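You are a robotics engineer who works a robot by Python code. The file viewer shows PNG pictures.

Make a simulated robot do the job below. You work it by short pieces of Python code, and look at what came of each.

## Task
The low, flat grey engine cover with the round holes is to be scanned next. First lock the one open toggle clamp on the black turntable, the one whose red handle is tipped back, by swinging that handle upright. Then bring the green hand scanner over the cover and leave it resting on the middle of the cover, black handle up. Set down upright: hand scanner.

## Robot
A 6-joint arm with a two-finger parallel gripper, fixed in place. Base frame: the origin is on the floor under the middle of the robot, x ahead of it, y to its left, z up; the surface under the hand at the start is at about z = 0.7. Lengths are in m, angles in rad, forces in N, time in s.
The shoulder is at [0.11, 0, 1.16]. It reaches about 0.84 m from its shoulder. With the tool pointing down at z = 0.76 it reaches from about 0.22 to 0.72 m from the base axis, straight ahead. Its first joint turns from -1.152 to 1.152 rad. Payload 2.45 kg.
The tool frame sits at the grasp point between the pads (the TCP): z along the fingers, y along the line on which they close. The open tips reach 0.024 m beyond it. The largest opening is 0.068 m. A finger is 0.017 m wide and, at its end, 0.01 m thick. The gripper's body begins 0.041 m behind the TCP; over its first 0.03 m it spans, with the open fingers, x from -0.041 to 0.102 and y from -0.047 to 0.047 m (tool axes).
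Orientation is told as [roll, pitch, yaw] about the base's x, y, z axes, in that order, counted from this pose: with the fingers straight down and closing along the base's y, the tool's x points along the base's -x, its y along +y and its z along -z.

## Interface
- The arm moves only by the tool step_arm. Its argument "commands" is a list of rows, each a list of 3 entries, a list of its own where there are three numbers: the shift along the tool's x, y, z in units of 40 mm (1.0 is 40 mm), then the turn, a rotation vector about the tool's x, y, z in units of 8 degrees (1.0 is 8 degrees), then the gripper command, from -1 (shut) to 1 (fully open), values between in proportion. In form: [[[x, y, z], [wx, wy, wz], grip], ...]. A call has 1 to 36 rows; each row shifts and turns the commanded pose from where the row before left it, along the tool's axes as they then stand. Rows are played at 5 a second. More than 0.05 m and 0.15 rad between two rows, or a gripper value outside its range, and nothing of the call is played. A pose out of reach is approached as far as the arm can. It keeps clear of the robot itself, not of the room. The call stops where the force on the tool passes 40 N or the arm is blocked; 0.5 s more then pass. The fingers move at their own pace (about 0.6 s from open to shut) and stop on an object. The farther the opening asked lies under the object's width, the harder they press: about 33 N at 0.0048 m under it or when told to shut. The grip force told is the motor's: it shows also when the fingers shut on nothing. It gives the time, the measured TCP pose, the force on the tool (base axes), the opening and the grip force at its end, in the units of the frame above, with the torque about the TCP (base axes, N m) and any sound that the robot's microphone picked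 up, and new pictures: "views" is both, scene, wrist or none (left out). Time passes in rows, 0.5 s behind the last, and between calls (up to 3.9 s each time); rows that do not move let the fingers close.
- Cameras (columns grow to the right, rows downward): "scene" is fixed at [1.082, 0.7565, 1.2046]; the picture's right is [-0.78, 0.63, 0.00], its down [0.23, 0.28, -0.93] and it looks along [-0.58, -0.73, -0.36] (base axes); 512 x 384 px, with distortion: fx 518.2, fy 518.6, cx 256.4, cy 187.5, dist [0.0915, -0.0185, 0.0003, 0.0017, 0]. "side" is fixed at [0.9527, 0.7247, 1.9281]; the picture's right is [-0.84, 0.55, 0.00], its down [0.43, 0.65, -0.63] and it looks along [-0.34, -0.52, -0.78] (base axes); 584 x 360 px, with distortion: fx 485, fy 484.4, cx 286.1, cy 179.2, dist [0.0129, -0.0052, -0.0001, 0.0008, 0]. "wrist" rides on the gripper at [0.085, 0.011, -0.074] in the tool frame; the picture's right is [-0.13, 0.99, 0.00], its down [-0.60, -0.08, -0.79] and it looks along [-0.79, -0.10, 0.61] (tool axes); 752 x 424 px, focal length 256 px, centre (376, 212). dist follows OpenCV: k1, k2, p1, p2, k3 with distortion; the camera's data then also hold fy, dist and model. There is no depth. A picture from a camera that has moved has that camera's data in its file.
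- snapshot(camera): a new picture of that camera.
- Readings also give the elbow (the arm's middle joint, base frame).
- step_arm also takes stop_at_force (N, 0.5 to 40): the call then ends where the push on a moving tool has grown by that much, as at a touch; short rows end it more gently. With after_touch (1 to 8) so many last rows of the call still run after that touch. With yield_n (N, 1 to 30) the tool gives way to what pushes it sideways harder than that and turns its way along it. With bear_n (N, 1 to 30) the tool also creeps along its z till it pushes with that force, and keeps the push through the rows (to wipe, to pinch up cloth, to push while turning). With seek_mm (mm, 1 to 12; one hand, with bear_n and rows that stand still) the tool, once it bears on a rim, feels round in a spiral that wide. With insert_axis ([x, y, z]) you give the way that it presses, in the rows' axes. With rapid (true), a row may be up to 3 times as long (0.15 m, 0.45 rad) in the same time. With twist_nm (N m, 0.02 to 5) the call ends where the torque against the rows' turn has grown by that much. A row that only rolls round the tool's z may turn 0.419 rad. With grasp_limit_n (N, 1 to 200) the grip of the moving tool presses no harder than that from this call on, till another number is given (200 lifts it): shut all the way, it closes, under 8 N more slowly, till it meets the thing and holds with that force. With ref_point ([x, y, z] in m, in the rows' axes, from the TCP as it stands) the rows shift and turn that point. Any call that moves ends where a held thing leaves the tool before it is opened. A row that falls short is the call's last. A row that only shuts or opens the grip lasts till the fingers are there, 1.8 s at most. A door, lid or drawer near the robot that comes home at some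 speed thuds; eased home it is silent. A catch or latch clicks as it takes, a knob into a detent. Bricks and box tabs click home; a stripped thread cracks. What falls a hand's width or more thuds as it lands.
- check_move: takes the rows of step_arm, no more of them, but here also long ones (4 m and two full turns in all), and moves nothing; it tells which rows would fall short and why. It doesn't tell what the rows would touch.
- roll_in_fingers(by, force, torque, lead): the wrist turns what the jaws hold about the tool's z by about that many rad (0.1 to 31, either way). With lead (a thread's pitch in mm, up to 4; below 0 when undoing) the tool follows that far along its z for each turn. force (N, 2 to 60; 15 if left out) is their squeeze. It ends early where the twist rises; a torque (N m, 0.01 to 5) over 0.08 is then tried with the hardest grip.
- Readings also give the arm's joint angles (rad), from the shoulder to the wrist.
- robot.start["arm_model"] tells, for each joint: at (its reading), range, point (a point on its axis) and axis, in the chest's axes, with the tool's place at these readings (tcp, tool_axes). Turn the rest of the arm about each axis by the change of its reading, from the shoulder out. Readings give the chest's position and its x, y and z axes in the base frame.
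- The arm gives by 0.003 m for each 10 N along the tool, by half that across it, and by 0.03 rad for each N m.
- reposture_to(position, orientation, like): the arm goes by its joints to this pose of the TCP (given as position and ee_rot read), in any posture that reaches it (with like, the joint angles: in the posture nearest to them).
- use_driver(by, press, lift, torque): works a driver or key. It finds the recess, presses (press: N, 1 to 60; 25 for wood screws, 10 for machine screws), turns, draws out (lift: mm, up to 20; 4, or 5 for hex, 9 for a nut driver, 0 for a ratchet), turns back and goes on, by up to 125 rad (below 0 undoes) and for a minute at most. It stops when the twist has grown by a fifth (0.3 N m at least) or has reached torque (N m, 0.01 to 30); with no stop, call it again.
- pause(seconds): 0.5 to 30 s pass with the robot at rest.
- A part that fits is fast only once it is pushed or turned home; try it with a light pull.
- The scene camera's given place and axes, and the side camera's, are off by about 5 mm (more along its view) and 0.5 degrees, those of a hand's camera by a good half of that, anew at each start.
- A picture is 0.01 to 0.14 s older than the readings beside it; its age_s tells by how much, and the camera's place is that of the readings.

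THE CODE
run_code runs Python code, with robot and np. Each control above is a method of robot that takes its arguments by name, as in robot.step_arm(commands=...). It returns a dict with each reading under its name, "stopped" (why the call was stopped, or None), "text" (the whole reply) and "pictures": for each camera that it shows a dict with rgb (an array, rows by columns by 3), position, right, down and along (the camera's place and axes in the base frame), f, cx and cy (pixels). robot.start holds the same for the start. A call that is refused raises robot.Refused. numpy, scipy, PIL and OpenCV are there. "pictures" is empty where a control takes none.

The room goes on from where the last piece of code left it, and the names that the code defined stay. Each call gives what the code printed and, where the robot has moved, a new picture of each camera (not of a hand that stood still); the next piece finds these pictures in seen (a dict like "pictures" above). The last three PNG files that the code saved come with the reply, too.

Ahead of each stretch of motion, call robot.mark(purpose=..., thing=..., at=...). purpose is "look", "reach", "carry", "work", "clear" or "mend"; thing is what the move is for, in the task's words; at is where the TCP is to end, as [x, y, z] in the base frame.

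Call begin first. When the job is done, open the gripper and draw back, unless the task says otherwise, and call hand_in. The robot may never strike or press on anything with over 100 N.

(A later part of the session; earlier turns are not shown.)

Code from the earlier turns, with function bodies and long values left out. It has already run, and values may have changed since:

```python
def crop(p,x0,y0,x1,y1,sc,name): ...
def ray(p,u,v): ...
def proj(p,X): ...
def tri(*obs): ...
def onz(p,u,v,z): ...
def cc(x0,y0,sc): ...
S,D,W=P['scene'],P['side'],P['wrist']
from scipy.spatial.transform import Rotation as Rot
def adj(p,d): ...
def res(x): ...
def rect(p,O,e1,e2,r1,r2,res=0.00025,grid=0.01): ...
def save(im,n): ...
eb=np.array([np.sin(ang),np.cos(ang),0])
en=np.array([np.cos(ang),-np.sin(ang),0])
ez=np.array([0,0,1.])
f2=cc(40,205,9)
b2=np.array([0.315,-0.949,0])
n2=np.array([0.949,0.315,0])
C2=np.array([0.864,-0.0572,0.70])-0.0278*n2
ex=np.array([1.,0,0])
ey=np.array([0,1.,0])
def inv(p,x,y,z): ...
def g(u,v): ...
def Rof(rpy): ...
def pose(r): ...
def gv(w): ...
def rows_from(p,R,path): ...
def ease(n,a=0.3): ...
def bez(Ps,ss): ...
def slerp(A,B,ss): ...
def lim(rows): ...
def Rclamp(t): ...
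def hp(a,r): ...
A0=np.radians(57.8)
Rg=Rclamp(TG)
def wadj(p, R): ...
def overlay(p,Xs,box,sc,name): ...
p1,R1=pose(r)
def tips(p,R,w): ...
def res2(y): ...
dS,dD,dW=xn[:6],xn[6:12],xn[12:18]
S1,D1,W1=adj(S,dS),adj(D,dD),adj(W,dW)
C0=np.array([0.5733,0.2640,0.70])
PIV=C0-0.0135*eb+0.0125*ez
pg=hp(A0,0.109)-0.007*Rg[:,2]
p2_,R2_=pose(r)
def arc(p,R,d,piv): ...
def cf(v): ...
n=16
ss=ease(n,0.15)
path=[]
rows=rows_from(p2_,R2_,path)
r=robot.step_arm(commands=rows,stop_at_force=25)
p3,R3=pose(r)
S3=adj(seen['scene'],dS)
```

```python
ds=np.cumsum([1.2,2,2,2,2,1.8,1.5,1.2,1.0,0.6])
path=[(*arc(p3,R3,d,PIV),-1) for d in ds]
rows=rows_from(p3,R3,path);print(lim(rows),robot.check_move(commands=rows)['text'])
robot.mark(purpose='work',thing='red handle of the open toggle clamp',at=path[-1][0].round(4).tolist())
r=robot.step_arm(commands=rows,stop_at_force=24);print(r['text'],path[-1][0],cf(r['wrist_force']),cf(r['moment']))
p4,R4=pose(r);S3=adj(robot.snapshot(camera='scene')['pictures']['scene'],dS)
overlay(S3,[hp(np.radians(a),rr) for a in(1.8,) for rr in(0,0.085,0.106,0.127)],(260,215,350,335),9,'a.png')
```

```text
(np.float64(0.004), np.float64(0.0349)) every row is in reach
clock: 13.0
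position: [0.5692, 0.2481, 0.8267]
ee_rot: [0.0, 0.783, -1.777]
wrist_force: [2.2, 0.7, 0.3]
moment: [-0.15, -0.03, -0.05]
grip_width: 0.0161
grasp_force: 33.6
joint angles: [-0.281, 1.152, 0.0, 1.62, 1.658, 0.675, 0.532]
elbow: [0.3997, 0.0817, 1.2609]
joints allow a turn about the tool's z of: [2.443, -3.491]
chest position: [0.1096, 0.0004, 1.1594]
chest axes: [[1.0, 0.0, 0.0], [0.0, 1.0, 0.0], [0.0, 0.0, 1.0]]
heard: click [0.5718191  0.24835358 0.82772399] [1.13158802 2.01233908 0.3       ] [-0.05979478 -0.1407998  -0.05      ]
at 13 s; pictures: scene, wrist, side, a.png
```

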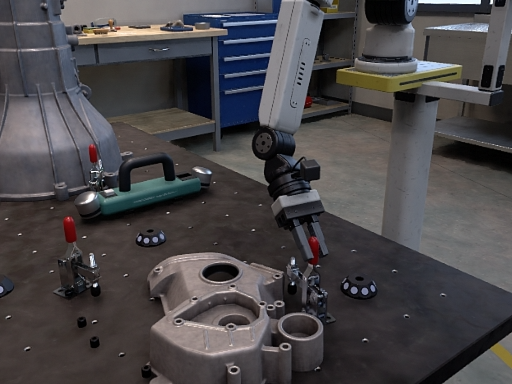

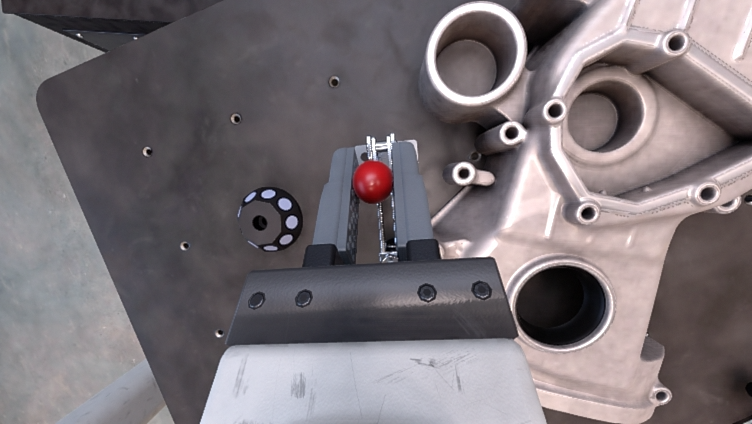

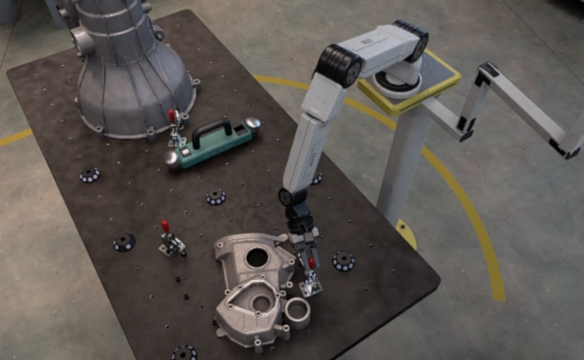

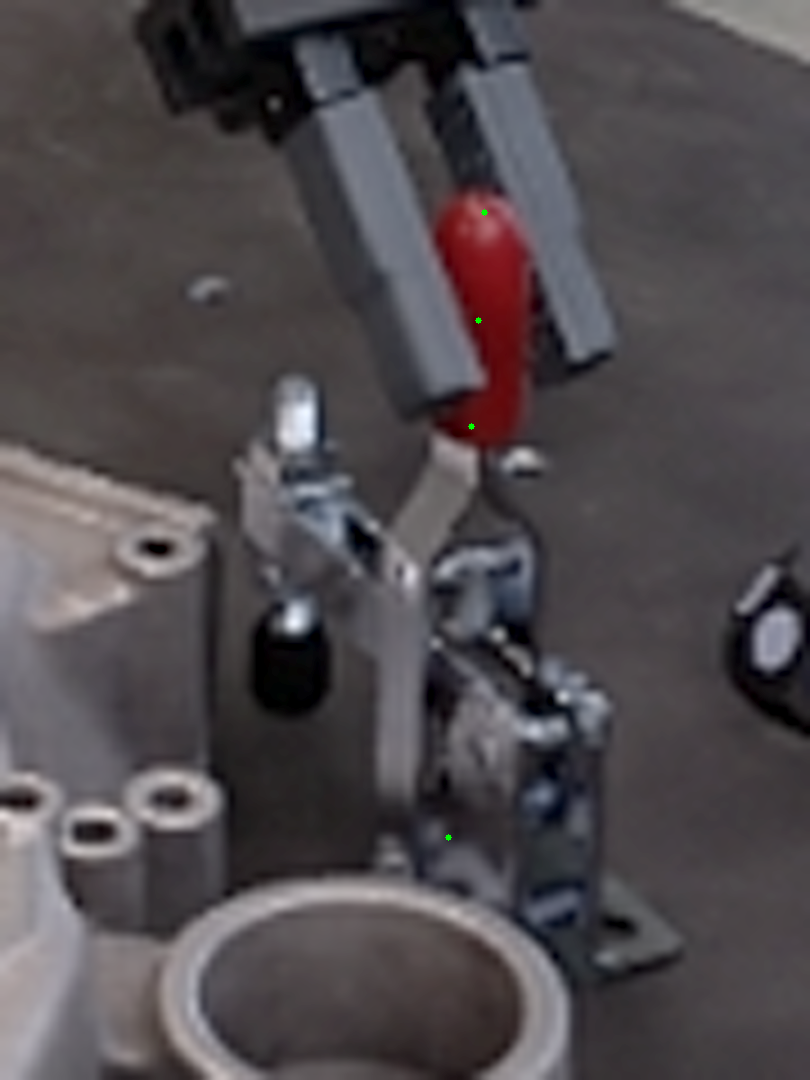

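```python
def onplane(p,u,v,O,n):
    o,d=ray(p,u,v);return o+d*((np.array(O)-o)@n)/(d@n)
f6=cc(260,215,9)
for nm,q in(('rubber',(290,665)),('top',(482,235)),('bottom',(482,420)),('spindle top',(296,385))): print(nm,cf(onplane(S3,*f6(*q),C0,en)-C0).round(4))
C2n=C2+[0.002,0.0007,0]
for nm,q in(('rubber',(503,775)),('top',(260,148)),('bottom',(281,310)),('spindle top',(462,440))): print('locked',nm,((onplane(S1,*f2(*q),C2n,n2)-C2n)@np.array([b2,n2,ez]).T).round(4))
print(np.degrees(Rot.from_matrix(R4@R2_.T).as_rotvec()@en))
W4=wadj(seen['wrist'],R4)
crop(W4,420,0,752,424,3,'a.png')
crop(W4,330,120,430,270,7,'b.png')
```

```text
rubber [-0.0694 -0.      0.0165]
top [-0.0098 -0.      0.1349]
bottom [-0.0076 -0.      0.1003]
spindle top [-0.0696 -0.      0.0764]
locked rubber [-0.0572  0.      0.0149]
locked top [-0.0109 -0.      0.1334]
locked bottom [-0.0103 -0.      0.0998]
locked spindle top [-0.0575 -0.      0.0861]
56.89434648163665
at 13 s; pictures: a.png, b.png
```

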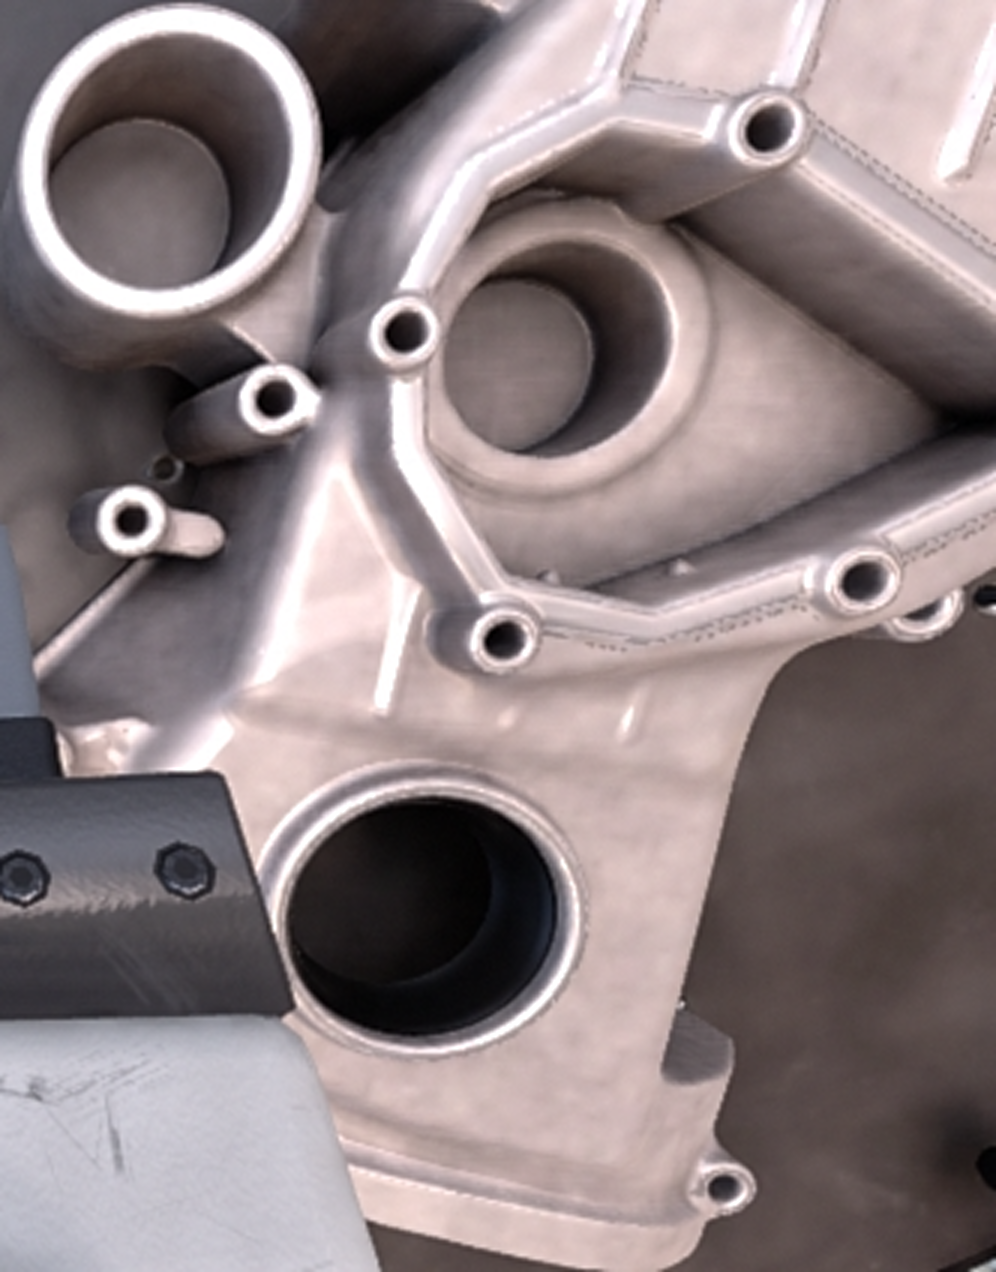

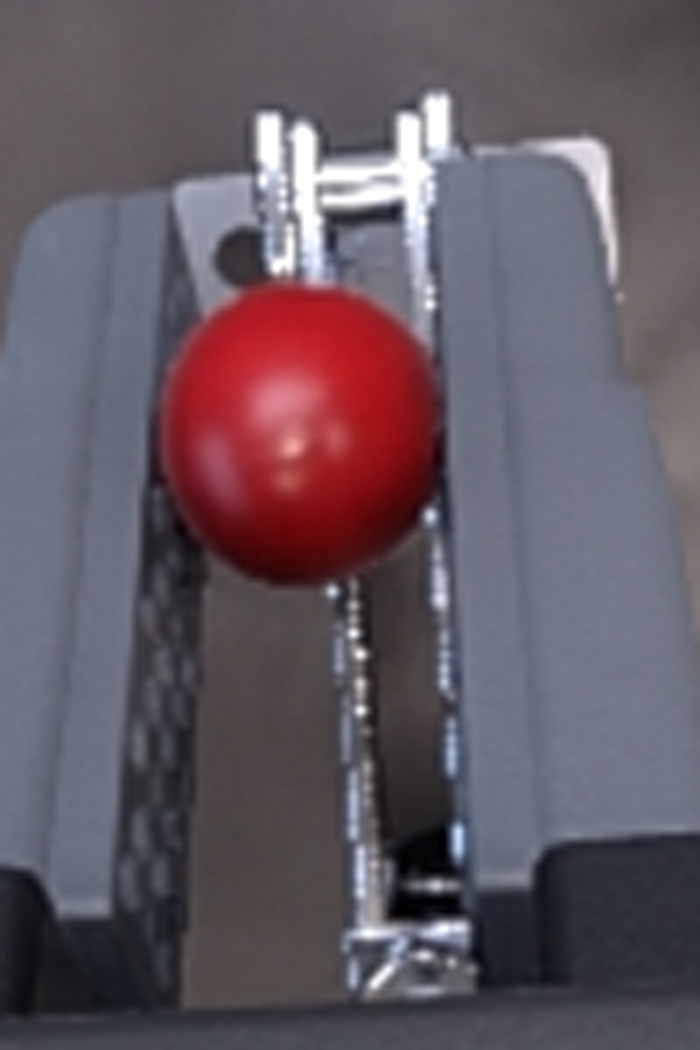

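```python
path=[(*arc(p4,R4,d,PIV),-1) for d in (0.5,1.0,1.4)]
rows=rows_from(p4,R4,path)
robot.mark(purpose='work',thing='red handle of the open toggle clamp',at=path[-1][0].round(4).tolist())
r=robot.step_arm(commands=rows,stop_at_force=10);print(r['text'],path[-1][0],cf(r['wrist_force']),cf(r['moment']))
p5,R5=pose(r);S3=adj(robot.snapshot(camera='scene')['pictures']['scene'],dS)
overlay(S3,[hp(np.radians(a),rr) for a in(1.8,) for rr in(0,0.085,0.106,0.127)],(260,215,350,335),9,'a.png')
```

```text
clock: 13.8
position: [0.5692, 0.248, 0.8266]
ee_rot: [0.0, 0.8, -1.781]
wrist_force: [4.4, 9.0, -1.9]
moment: [-0.37, -0.13, -0.05]
grip_width: 0.0162
grasp_force: 33.0
joint angles: [-0.278, 1.157, 0.0, 1.621, 1.674, 0.693, 0.515]
elbow: [0.4024, 0.0829, 1.2611]
joints allow a turn about the tool's z of: [2.443, -3.491]
chest position: [0.1097, 0.0006, 1.1594]
chest axes: [[1.0, 0.0, -0.0001], [0.0, 1.0, -0.0002], [0.0001, 0.0002, 1.0]] [0.56863437 0.24536866 0.82659503] [ 9.7052694   2.48349471 -1.9       ] [-0.20233026 -0.33595009 -0.05      ]
at 14 s; pictures: scene, wrist, side, a.png
```

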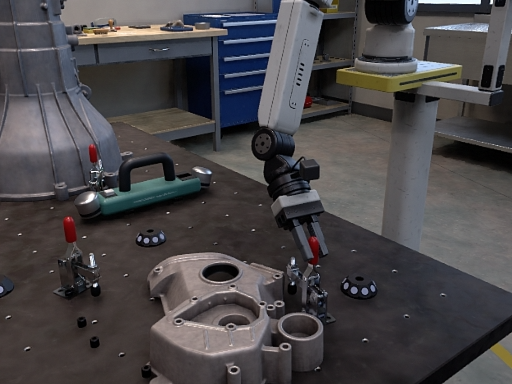

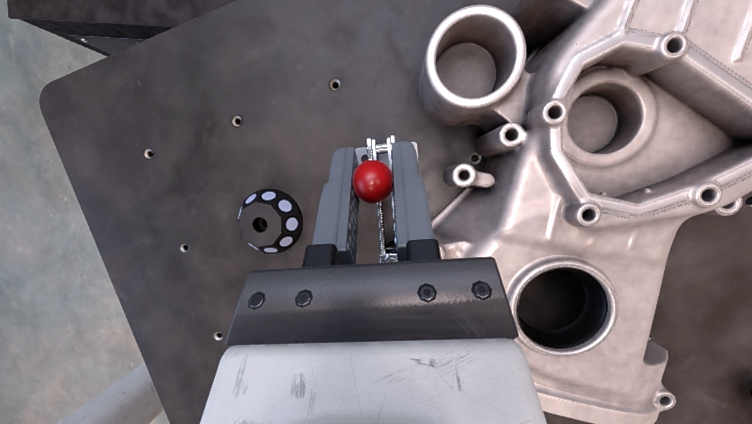

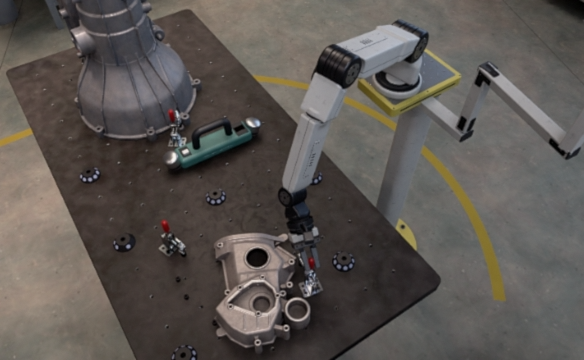

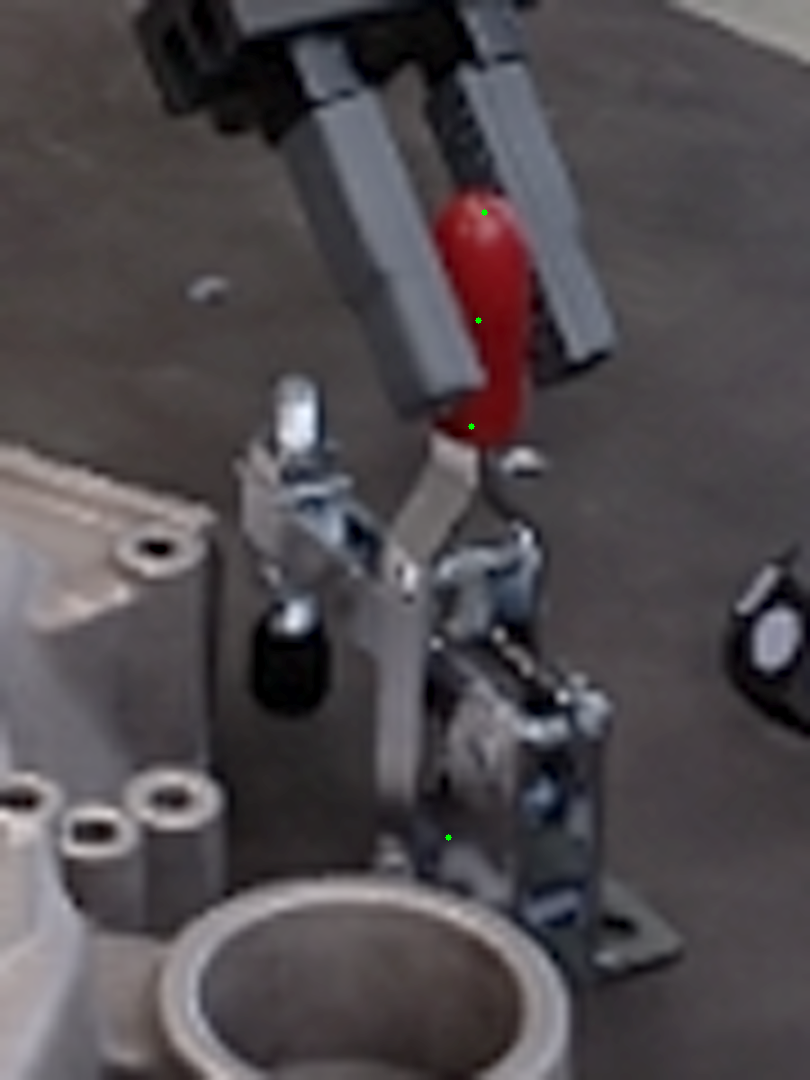

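```python
def avg(cam,n=6):
    ps=[robot.snapshot(camera=cam)['pictures'][cam] for _ in range(n)]
    q=dict(ps[0]);q['rgb']=np.mean([a['rgb'].astype(float) for a in ps],0).round().astype(np.uint8);return q
Sa=adj(avg('scene'),dS);Da=adj(avg('side'),dD)
def gam(p,g_): return (255*(p['rgb']/255.)**g_).astype(np.uint8)
crop(gam(Sa,0.45),65,145,220,230,8,'a.png')
crop(gam(W,0.5),0,100,190,250,7,'b.png')
sx=np.array([1,-0.031,0]);sx/=np.linalg.norm(sx);sy=np.cross(ez,sx)
SC=np.array([0.555,-0.331,0.70])
save(np.vstack([rect(p,SC+sy*o_,sx,ez,(-0.19,0.19),(-0.02,0.13),res=0.0003) for p,o_ in((Sa,0.0),(Sa,0.022),(W1,0.022))]),'c.png')
```

```text
at 14 s; pictures: a.png, b.png, c.png
```

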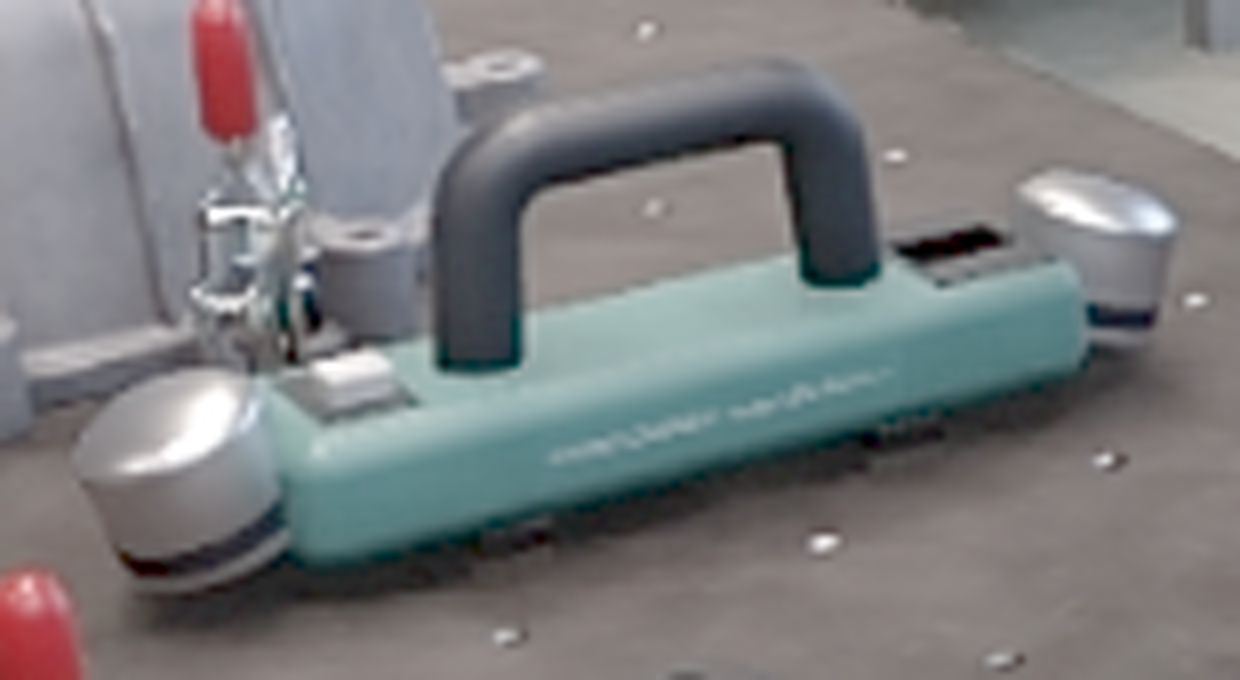

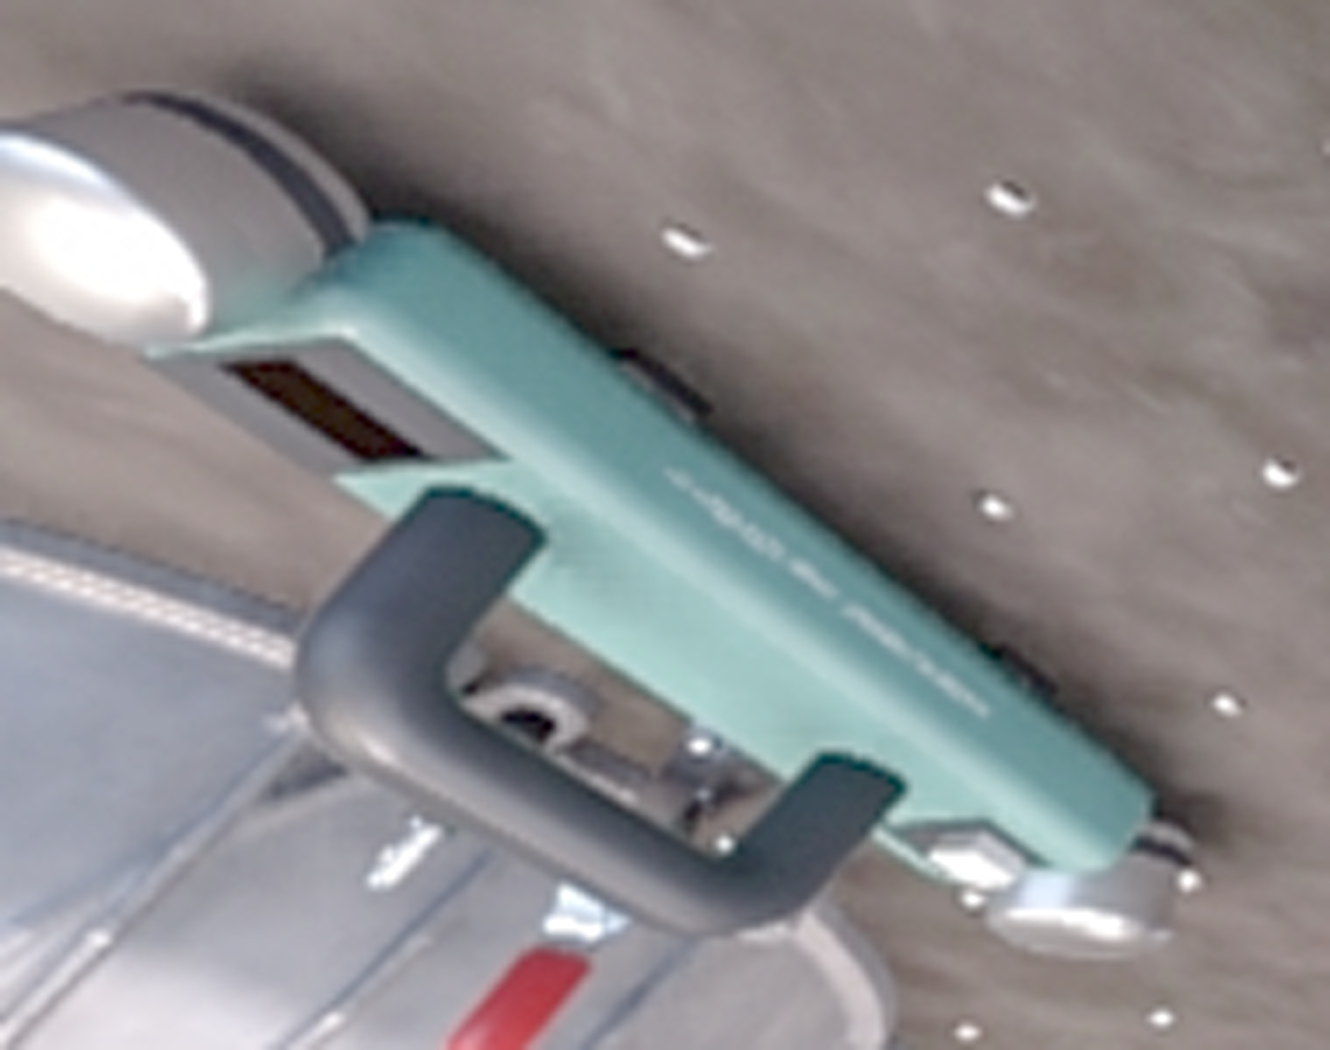

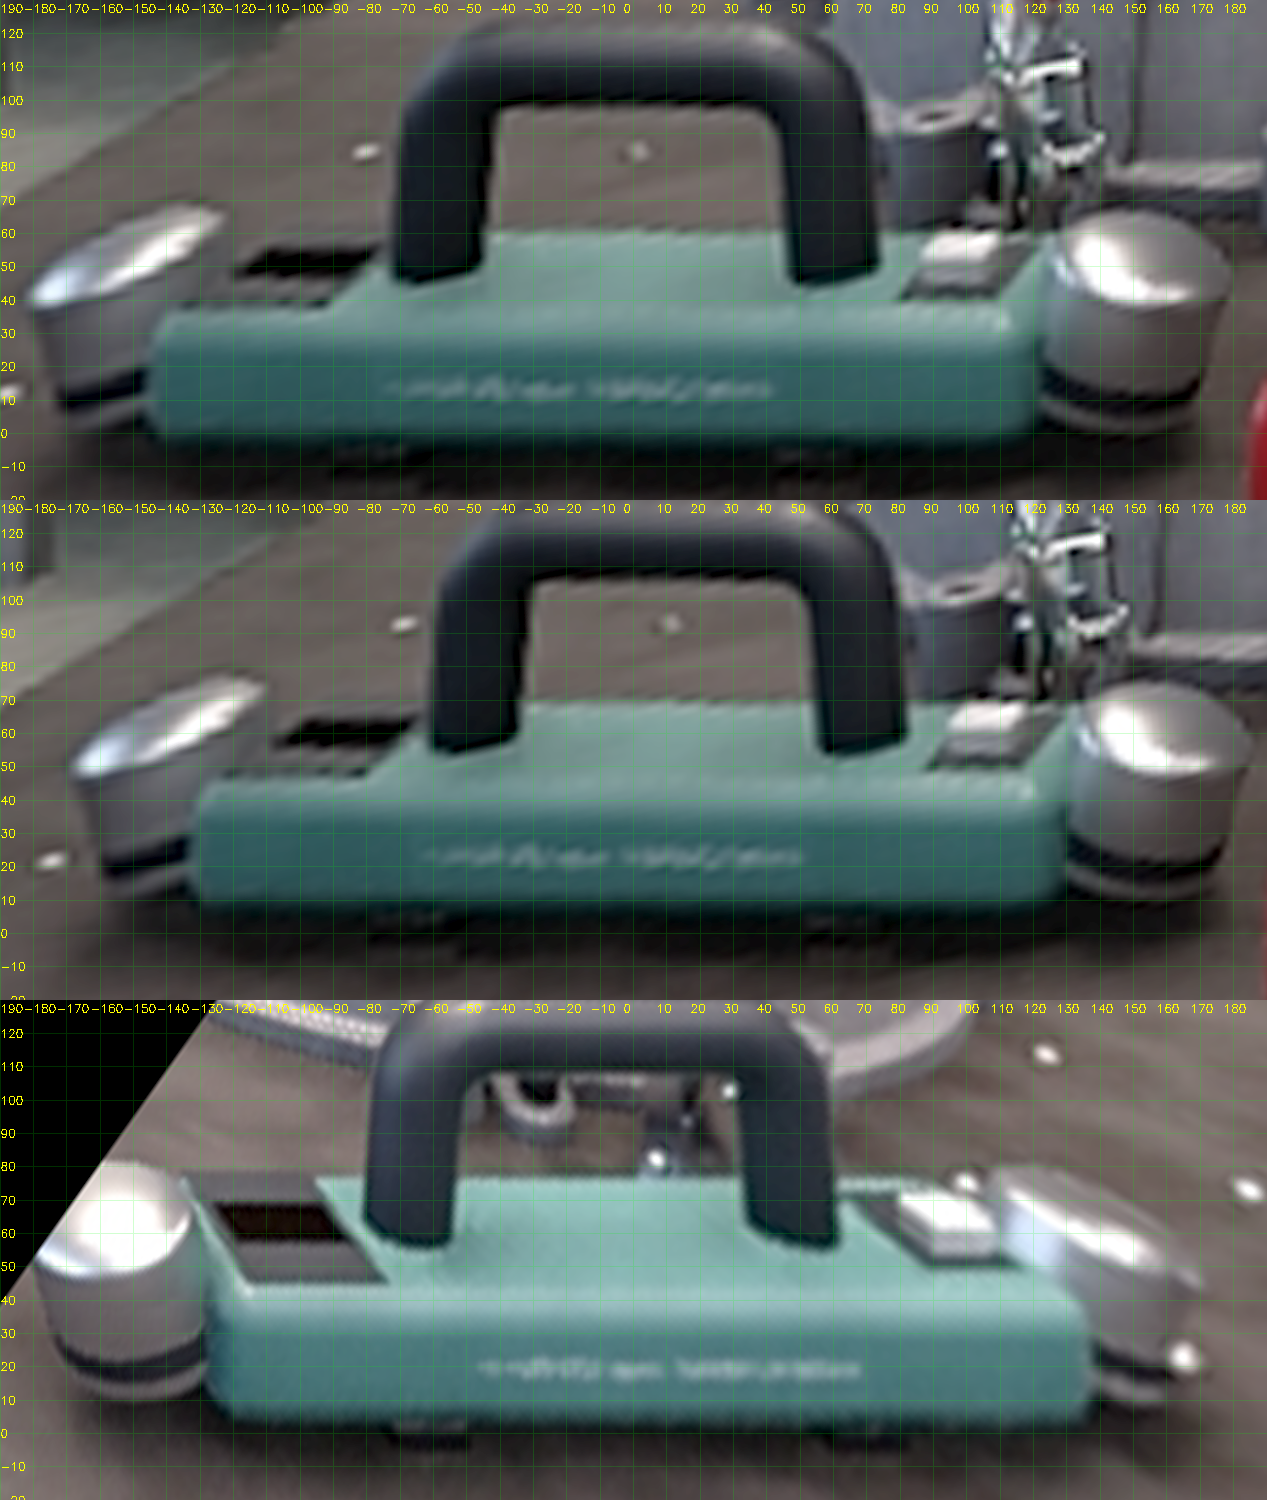

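```python
save(rect(Da,[0,0,0.772],ex,ey,(0.54,0.86),(0.06,0.36),res=0.0003,grid=0.01),'a.png')
save(rect(W4,[0,0,0.772],ex,ey,(0.54,0.86),(0.06,0.36),res=0.0003,grid=0.01),'b.png')
save(rect(D1,[0,0,0.705],ex,ey,(0.50,0.88),(-0.04,0.38),res=0.0004,grid=0.02),'c.png')
```

```text
at 14 s; pictures: a.png, b.png, c.png
```

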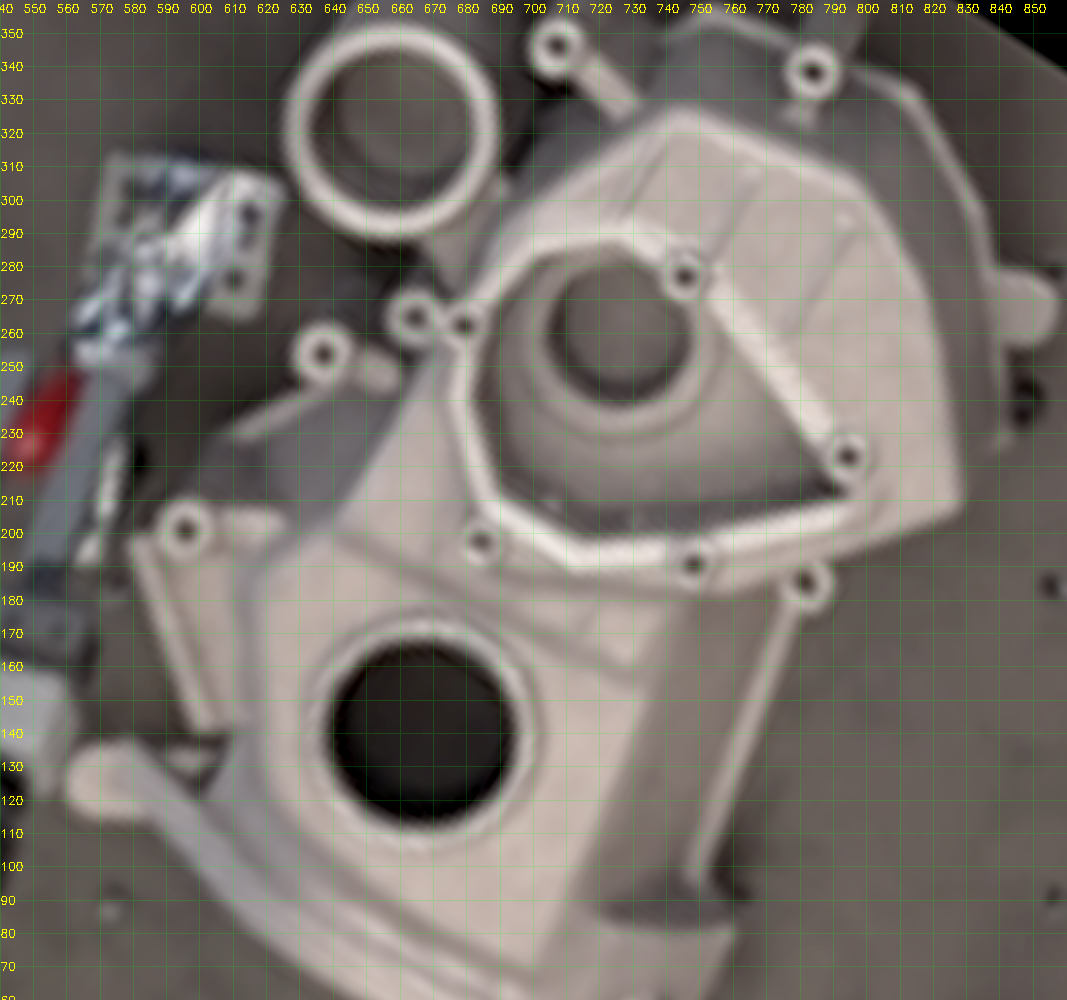

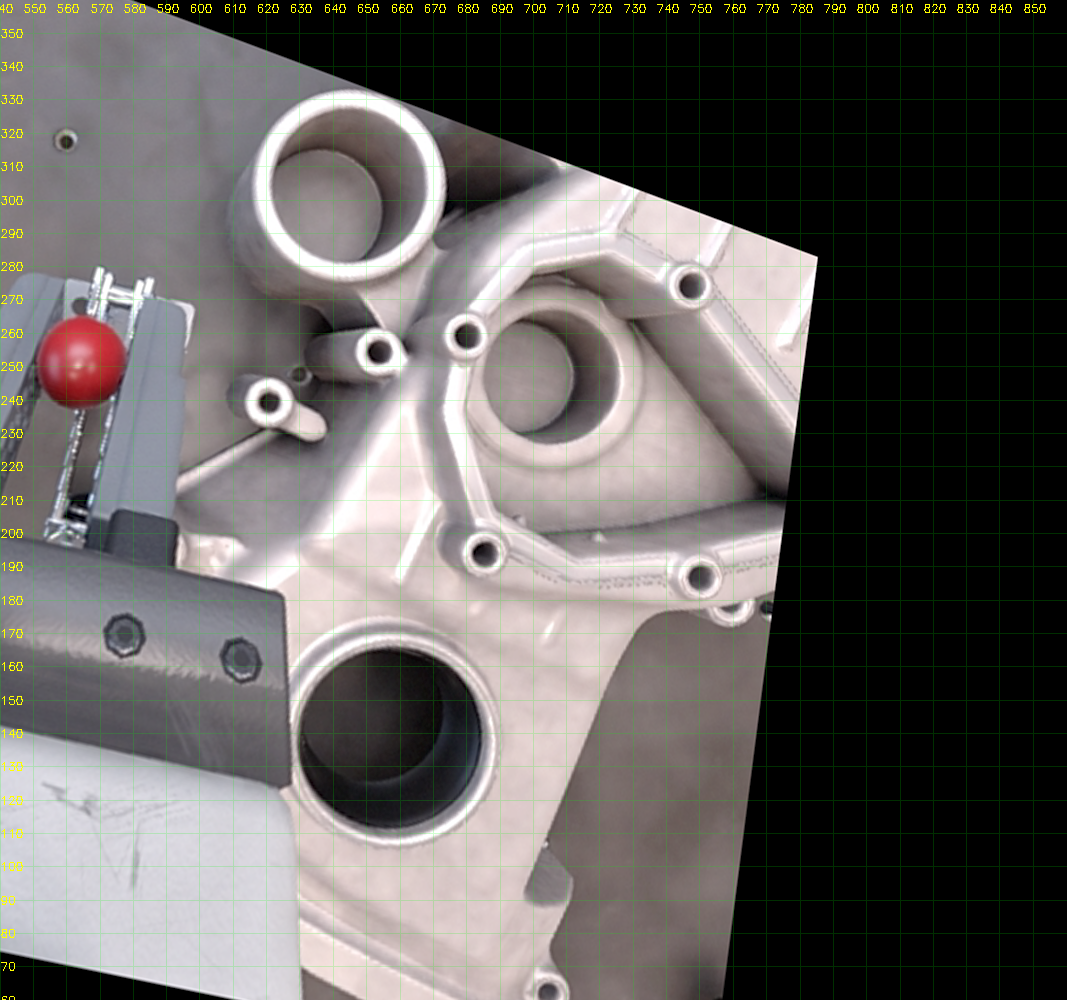

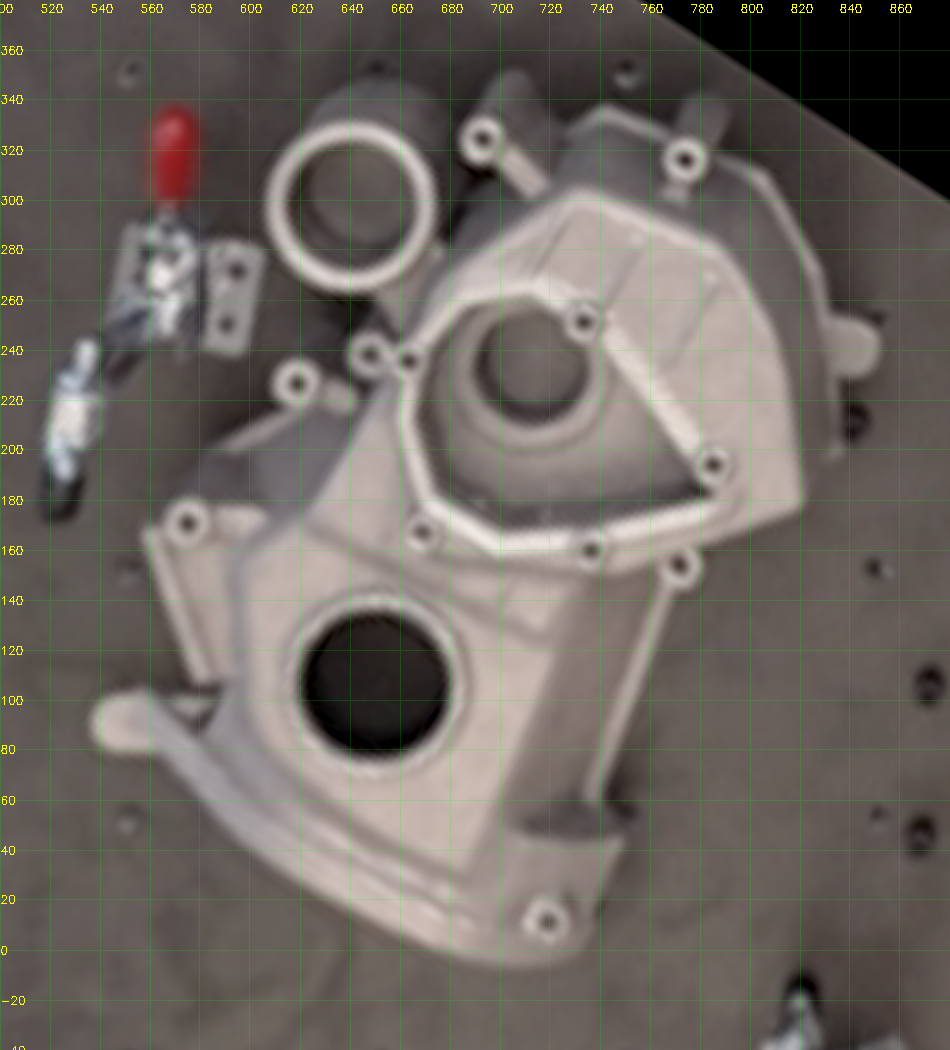

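```python
HG=np.array([0.555,-0.332,0.811]);RH=Rof([0,0,np.radians(-1.7)])
preH=HG+[0,0,0.065]
n=27;ss=ease(n,0.28)
ps=bez([p5,p5-0.12*R5[:,2]+[0,0,0.02],[0.555,-0.02,0.96],preH+[0,0.0,0.12],preH],ss)
u=np.clip((ss-0.05)/0.90,0,1);u=0.6*u+0.4*u*u*(3-2*u)
Qs=slerp(R5,RH,u)
path=[(ps[i],Qs[i],gv(0.042+0.010*u[i])) for i in range(n)]
rows=[[[0,0,0],[0,0,0],gv(0.042)]]+rows_from(p5,R5,path)
print(lim(rows),robot.check_move(commands=rows)['text']);print(ps.round(3)[::2])
```

```text
(np.float64(0.0333), np.float64(0.1288)) every row is in reach
[[ 0.569  0.248  0.827]
 [ 0.568  0.24   0.836]
 [ 0.564  0.213  0.86 ]
 [ 0.56   0.163  0.891]
 [ 0.557  0.102  0.915]
 [ 0.556  0.038  0.933]
 [ 0.555 -0.028  0.944]
 [ 0.555 -0.094  0.952]
 [ 0.555 -0.16   0.954]
 [ 0.555 -0.227  0.949]
 [ 0.555 -0.289  0.932]
 [ 0.555 -0.325  0.902]
 [ 0.555 -0.332  0.88 ]
 [ 0.555 -0.332  0.876]]
at 14 s; pictures: scene, wrist, side
```

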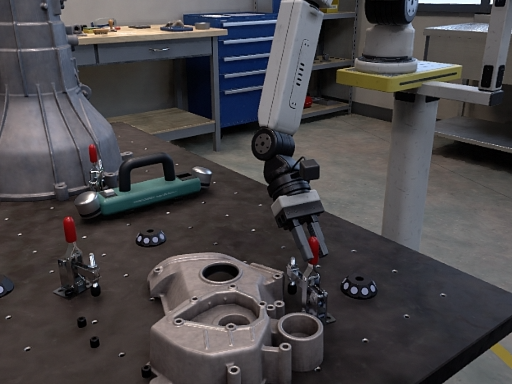

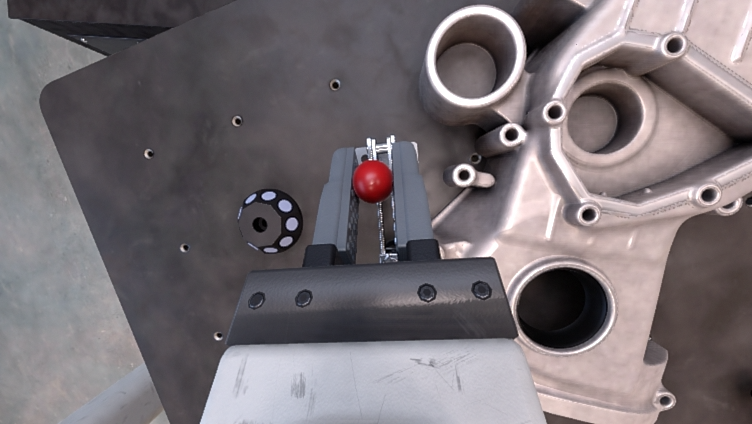

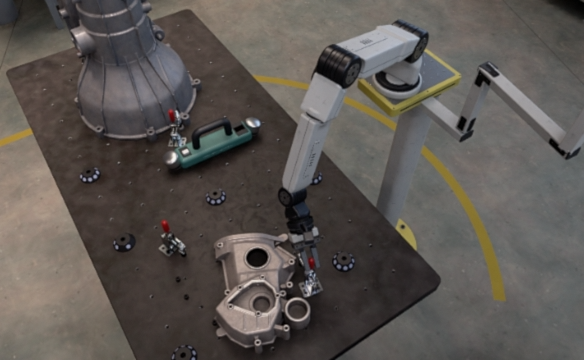

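```python
robot.mark(purpose='clear',thing='red handle of the toggle clamp',at=p5.round(4).tolist())
r=robot.step_arm(commands=rows[:1]);print(r['text'])
p6,R6=pose(r)
path2=[(q+(p6-p5)*(1-t),Q,g_) for (q,Q,g_),t in zip(path,ss)]
robot.mark(purpose='reach',thing='black handle of the green hand scanner',at=HG.round(4).tolist())
r=robot.step_arm(commands=rows_from(p6,R6,path2));print(r['text'],preH)
```

```text
clock: 14.7
position: [0.5689, 0.2479, 0.8264]
ee_rot: [-0.003, 0.803, -1.781]
wrist_force: [1.0, -0.3, 0.4]
mean force: [-0.31, 0.12, 0.13]
moment: [0.01, -0.04, -0.04]
grip_width: 0.042
grasp_force: 0.1
joint angles: [-0.276, 1.159, 0.0, 1.621, 1.676, 0.695, 0.513]
elbow: [0.4024, 0.0829, 1.2611]
joints allow a turn about the tool's z of: [2.443, -3.491]
chest position: [0.1096, 0.0004, 1.1594]
chest axes: [[1.0, 0.0, 0.0], [0.0, 1.0, 0.0], [0.0, 0.0, 1.0]]
clock: 20.4
position: [0.5582, -0.3361, 0.8705]
ee_rot: [0.012, 0.002, -0.03]
wrist_force: [0.0, -0.3, -0.1]
moment: [0.0, 0.0, 0.02]
grip_width: 0.0507
grasp_force: 0.1
joint angles: [0.646, 1.127, 0.0, 1.232, 0.012, 0.791, -0.627]
elbow: [0.35, -0.181, 1.2684]
joints allow a turn about the tool's z of: [3.491, -2.269]
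chest position: [0.1096, 0.0004, 1.1594]
chest axes: [[1.0, 0.0, 0.0], [0.0, 1.0, 0.0], [0.0, 0.0, 1.0]] [ 0.555 -0.332  0.876]
at 20 s; pictures: scene, wrist, side
```

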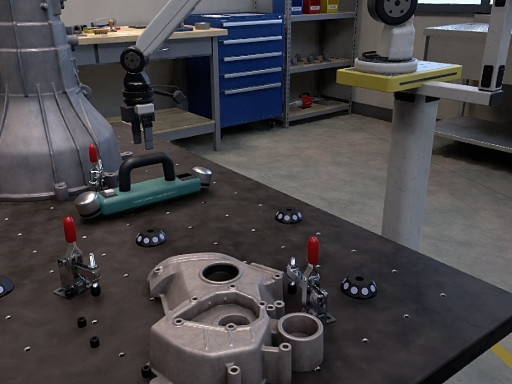

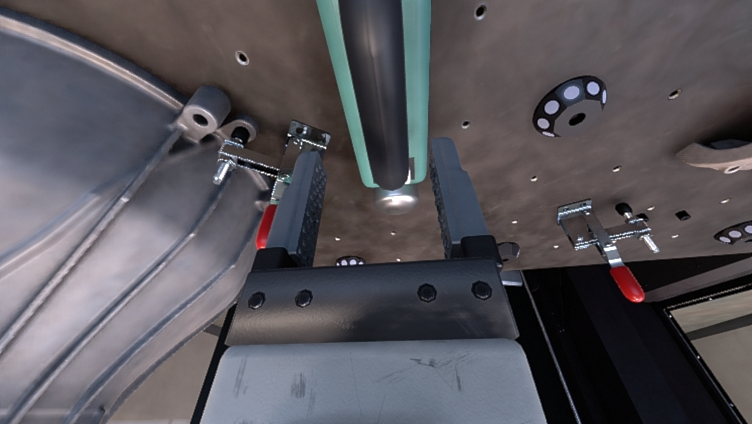

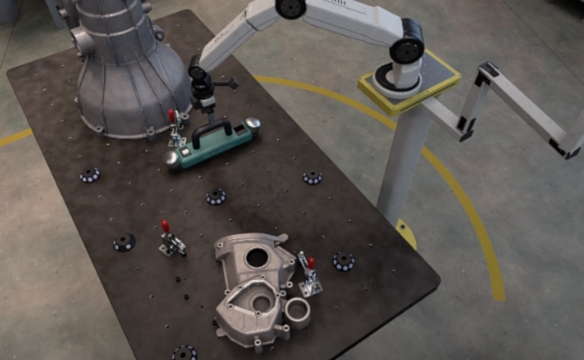

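```python
p7,R7=pose(r);W7=wadj(seen['wrist'],R7)
for q in[(241.5,57.5),(480,11.5),(465.5,124),(674,94),(534,178)]: print('hole',onz(W7,*q,0.70))
im=W7['rgb'].astype(int)
green=(im[...,1]-im[...,0]>22)
for v in (5,30,60,90,120,150,165):
    xs=np.where(green[v,280:470])[0]+280;gaps=np.where(np.diff(xs)>10)[0]
    if len(gaps):
        a,b=xs[gaps[0]]+.5,xs[gaps[0]+1]-.5
        o_,d1=ray(W7,a,v);_,d2=ray(W7,b,v)
        t1,t2=[np.arctan2(d@sy,-d[2]) for d in(d1,d2)];tm=(t1+t2)/2;h=o_[2]-0.811
        c=onz(W7,(a+b)/2,v,0.811)
        print(v,a,b,c,'dia',round(2*h/np.cos(tm)*np.sin((t2-t1)/2),4),'body',onz(W7,xs[0]-.5,v,0.744)[:2],onz(W7,xs[-1]+.5,v,0.744)[:2])
crop(W7,280,0,480,240,4,'a.png')
```

```text
hole [ 0.5487 -0.4518  0.7   ]
hole [ 0.5491 -0.2521  0.7   ]
hole [ 0.649  -0.2521  0.7   ]
hole [ 0.6493 -0.0521  0.7   ]
hole [ 0.7492 -0.152   0.7   ]
5 337.5 401.5 [ 0.5054 -0.3307  0.811 ] dia 0.026 body [ 0.5156 -0.3655] [ 0.5271 -0.2963]
30 341.5 403.5 [ 0.5142 -0.3309  0.811 ] dia 0.0268 body [ 0.5289 -0.3661] [ 0.5405 -0.2969]
60 347.5 404.5 [ 0.5265 -0.3314  0.811 ] dia 0.0268 body [ 0.5474 -0.3663] [ 0.559  -0.2975]
90 353.5 405.5 [ 0.5411 -0.3319  0.811 ] dia 0.0267 body [ 0.5693 -0.3674] [ 0.5812 -0.2976]
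120 359.5 407.5 [ 0.5587 -0.3323  0.811 ] dia 0.0272 body [ 0.5959 -0.3678] [ 0.6078 -0.2984]
150 366.5 408.5 [ 0.5804 -0.3327  0.811 ] dia 0.0266 body [ 0.6286 -0.3683] [ 0.6406 -0.2995]
165 369.5 414.5 [ 0.5936 -0.3313  0.811 ] dia 0.0302 body [ 0.6479 -0.3696] [ 0.6601 -0.2996]
at 20 s; pictures: a.png
```

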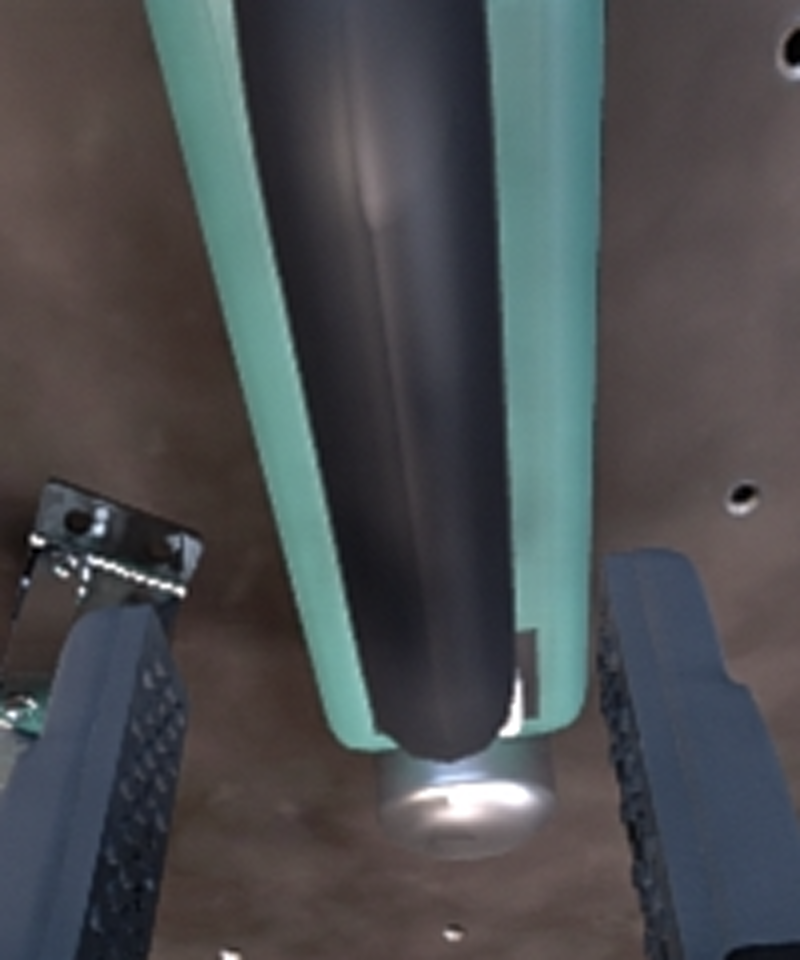

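```python
HG=np.array([0.5545,-0.332,0.812]);RH=Rof([0,0,np.radians(-1.6)])
n=6;ss=ease(n,0.4)
path=[(p7+(HG-p7)*t,Q,gv(0.051)) for t,Q in zip(ss,slerp(R7,RH,ss))]
rows=rows_from(p7,R7,path)+[[[0,0,0],[0,0,0],-1]]
robot.mark(purpose='reach',thing='black handle of the green hand scanner',at=HG.round(4).tolist())
r=robot.step_arm(commands=rows);print(r['text'])
```

```text
clock: 22.4
position: [0.5551, -0.331, 0.8105]
ee_rot: [-0.002, 0.002, -0.019]
wrist_force: [2.5, 1.4, 0.6]
moment: [0.02, 0.06, 0.0]
grip_width: 0.0267
grasp_force: 33.0
joint angles: [0.639, 1.257, 0.0, 1.18, -0.003, 0.707, -0.618]
elbow: [0.3582, -0.1861, 1.229]
joints allow a turn about the tool's z of: [3.491, -2.269]
chest position: [0.1096, 0.0004, 1.1594]
chest axes: [[1.0, 0.0, 0.0], [0.0, 1.0, 0.0], [0.0, 0.0, 1.0]]
at 22 s; pictures: scene, wrist, side
```

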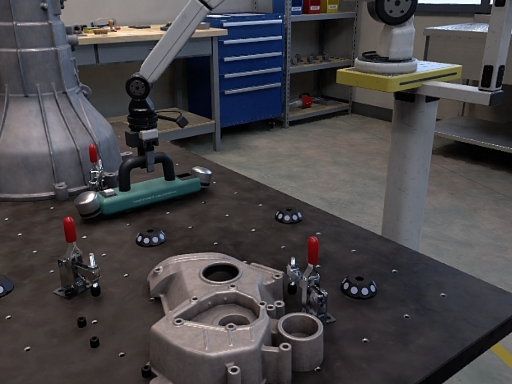

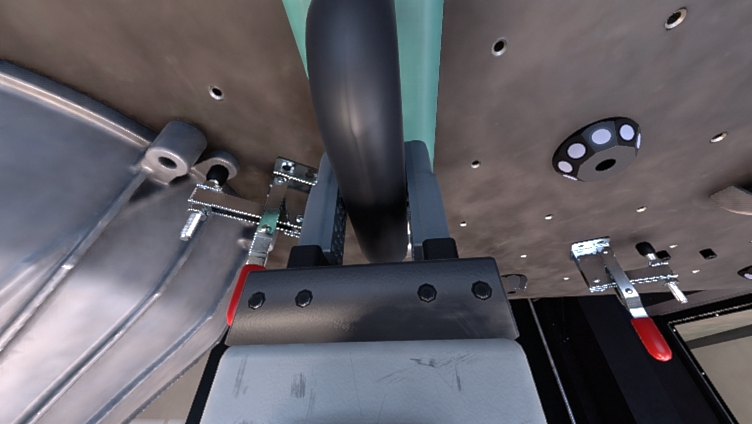

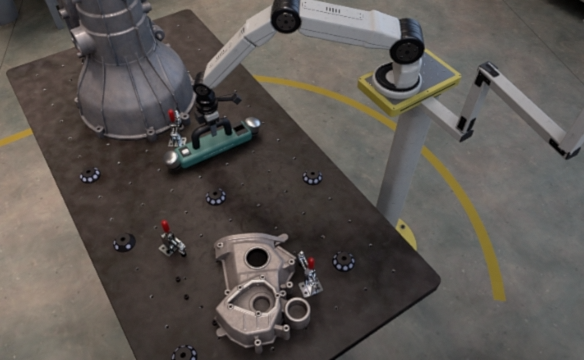

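```python
p8,R8=pose(r);W8=wadj(seen['wrist'],R8)
TGT=np.array([0.696,0.199,0.874]);hov=TGT+[0,0,0.036];RT=Rof([0,0,np.radians(46)])
n=29;ss=ease(n,0.3)
ps=bez([p8,p8+[0,0,0.17],[0.545,-0.12,0.96],[0.66,0.13,0.97],hov+[0,0,0.05],hov],ss)
u=np.clip((ss-0.12)/0.80,0,1);u=u*u*(3-2*u);Qs=slerp(R8,RT,u)
path=[(ps[i],Qs[i],-1) for i in range(n)]
cl=[]
for c in([0.836,-0.056],[0.64,-0.438],[0.571,0.254]):
    d=[]
    for q,Q,_ in path:
        a=Q[:2,0];v=np.array(c)-q[:2];d.append(np.linalg.norm(v-a*np.clip(v@a,-0.15,0.15))-0.045)
    cl.append(min(d));print(c,round(min(d),3),ps[np.argmin(d)].round(3))
rows=rows_from(p8,R8,path);ck=robot.check_move(commands=rows)['text'];print(lim(rows),ck,ps[::2].round(3))
if min(cl)>0.04 and 'every row' in ck:
    robot.mark(purpose='carry',thing='green hand scanner',at=TGT.round(4).tolist())
    r=robot.step_arm(commands=rows);print(r['text'])
```

```text
[0.836, -0.056] 0.059 [ 0.589 -0.1    0.956]
[0.64, -0.438] 0.06 [ 0.555 -0.331  0.811]
[0.571, 0.254] 0.083 [0.696 0.199 0.91 ]
(np.float64(0.0318), np.float64(0.0756)) every row is in reach [[ 0.555 -0.331  0.811]
 [ 0.555 -0.331  0.82 ]
 [ 0.555 -0.326  0.848]
 [ 0.556 -0.303  0.89 ]
 [ 0.56  -0.252  0.924]
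 [ 0.57  -0.192  0.943]
 [ 0.582 -0.131  0.953]
 [ 0.597 -0.069  0.958]
 [ 0.615 -0.009  0.96 ]
 [ 0.635  0.052  0.96 ]
 [ 0.657  0.111  0.956]
 [ 0.679  0.162  0.947]
 [ 0.693  0.193  0.929]
 [ 0.696  0.199  0.913]
 [ 0.696  0.199  0.91 ]]
clock: 28.4
position: [0.6975, 0.1975, 0.9111]
ee_rot: [-0.006, -0.002, 0.798]
wrist_force: [-0.2, 0.1, -7.9]
moment: [-0.03, 0.01, 0.01]
grip_width: 0.0266
grasp_force: 33.4
joint angles: [-0.326, 1.23, 0.0, 0.873, -0.005, 1.033, -0.469]
elbow: [0.4011, 0.0969, 1.239]
joints allow a turn about the tool's z of: [3.491, -2.443]
chest position: [0.1098, 0.0004, 1.1594]
chest axes: [[1.0, 0.0, -0.0001], [0.0, 1.0, 0.0], [0.0001, 0.0, 1.0]]
at 28 s; pictures: scene, wrist, side
```

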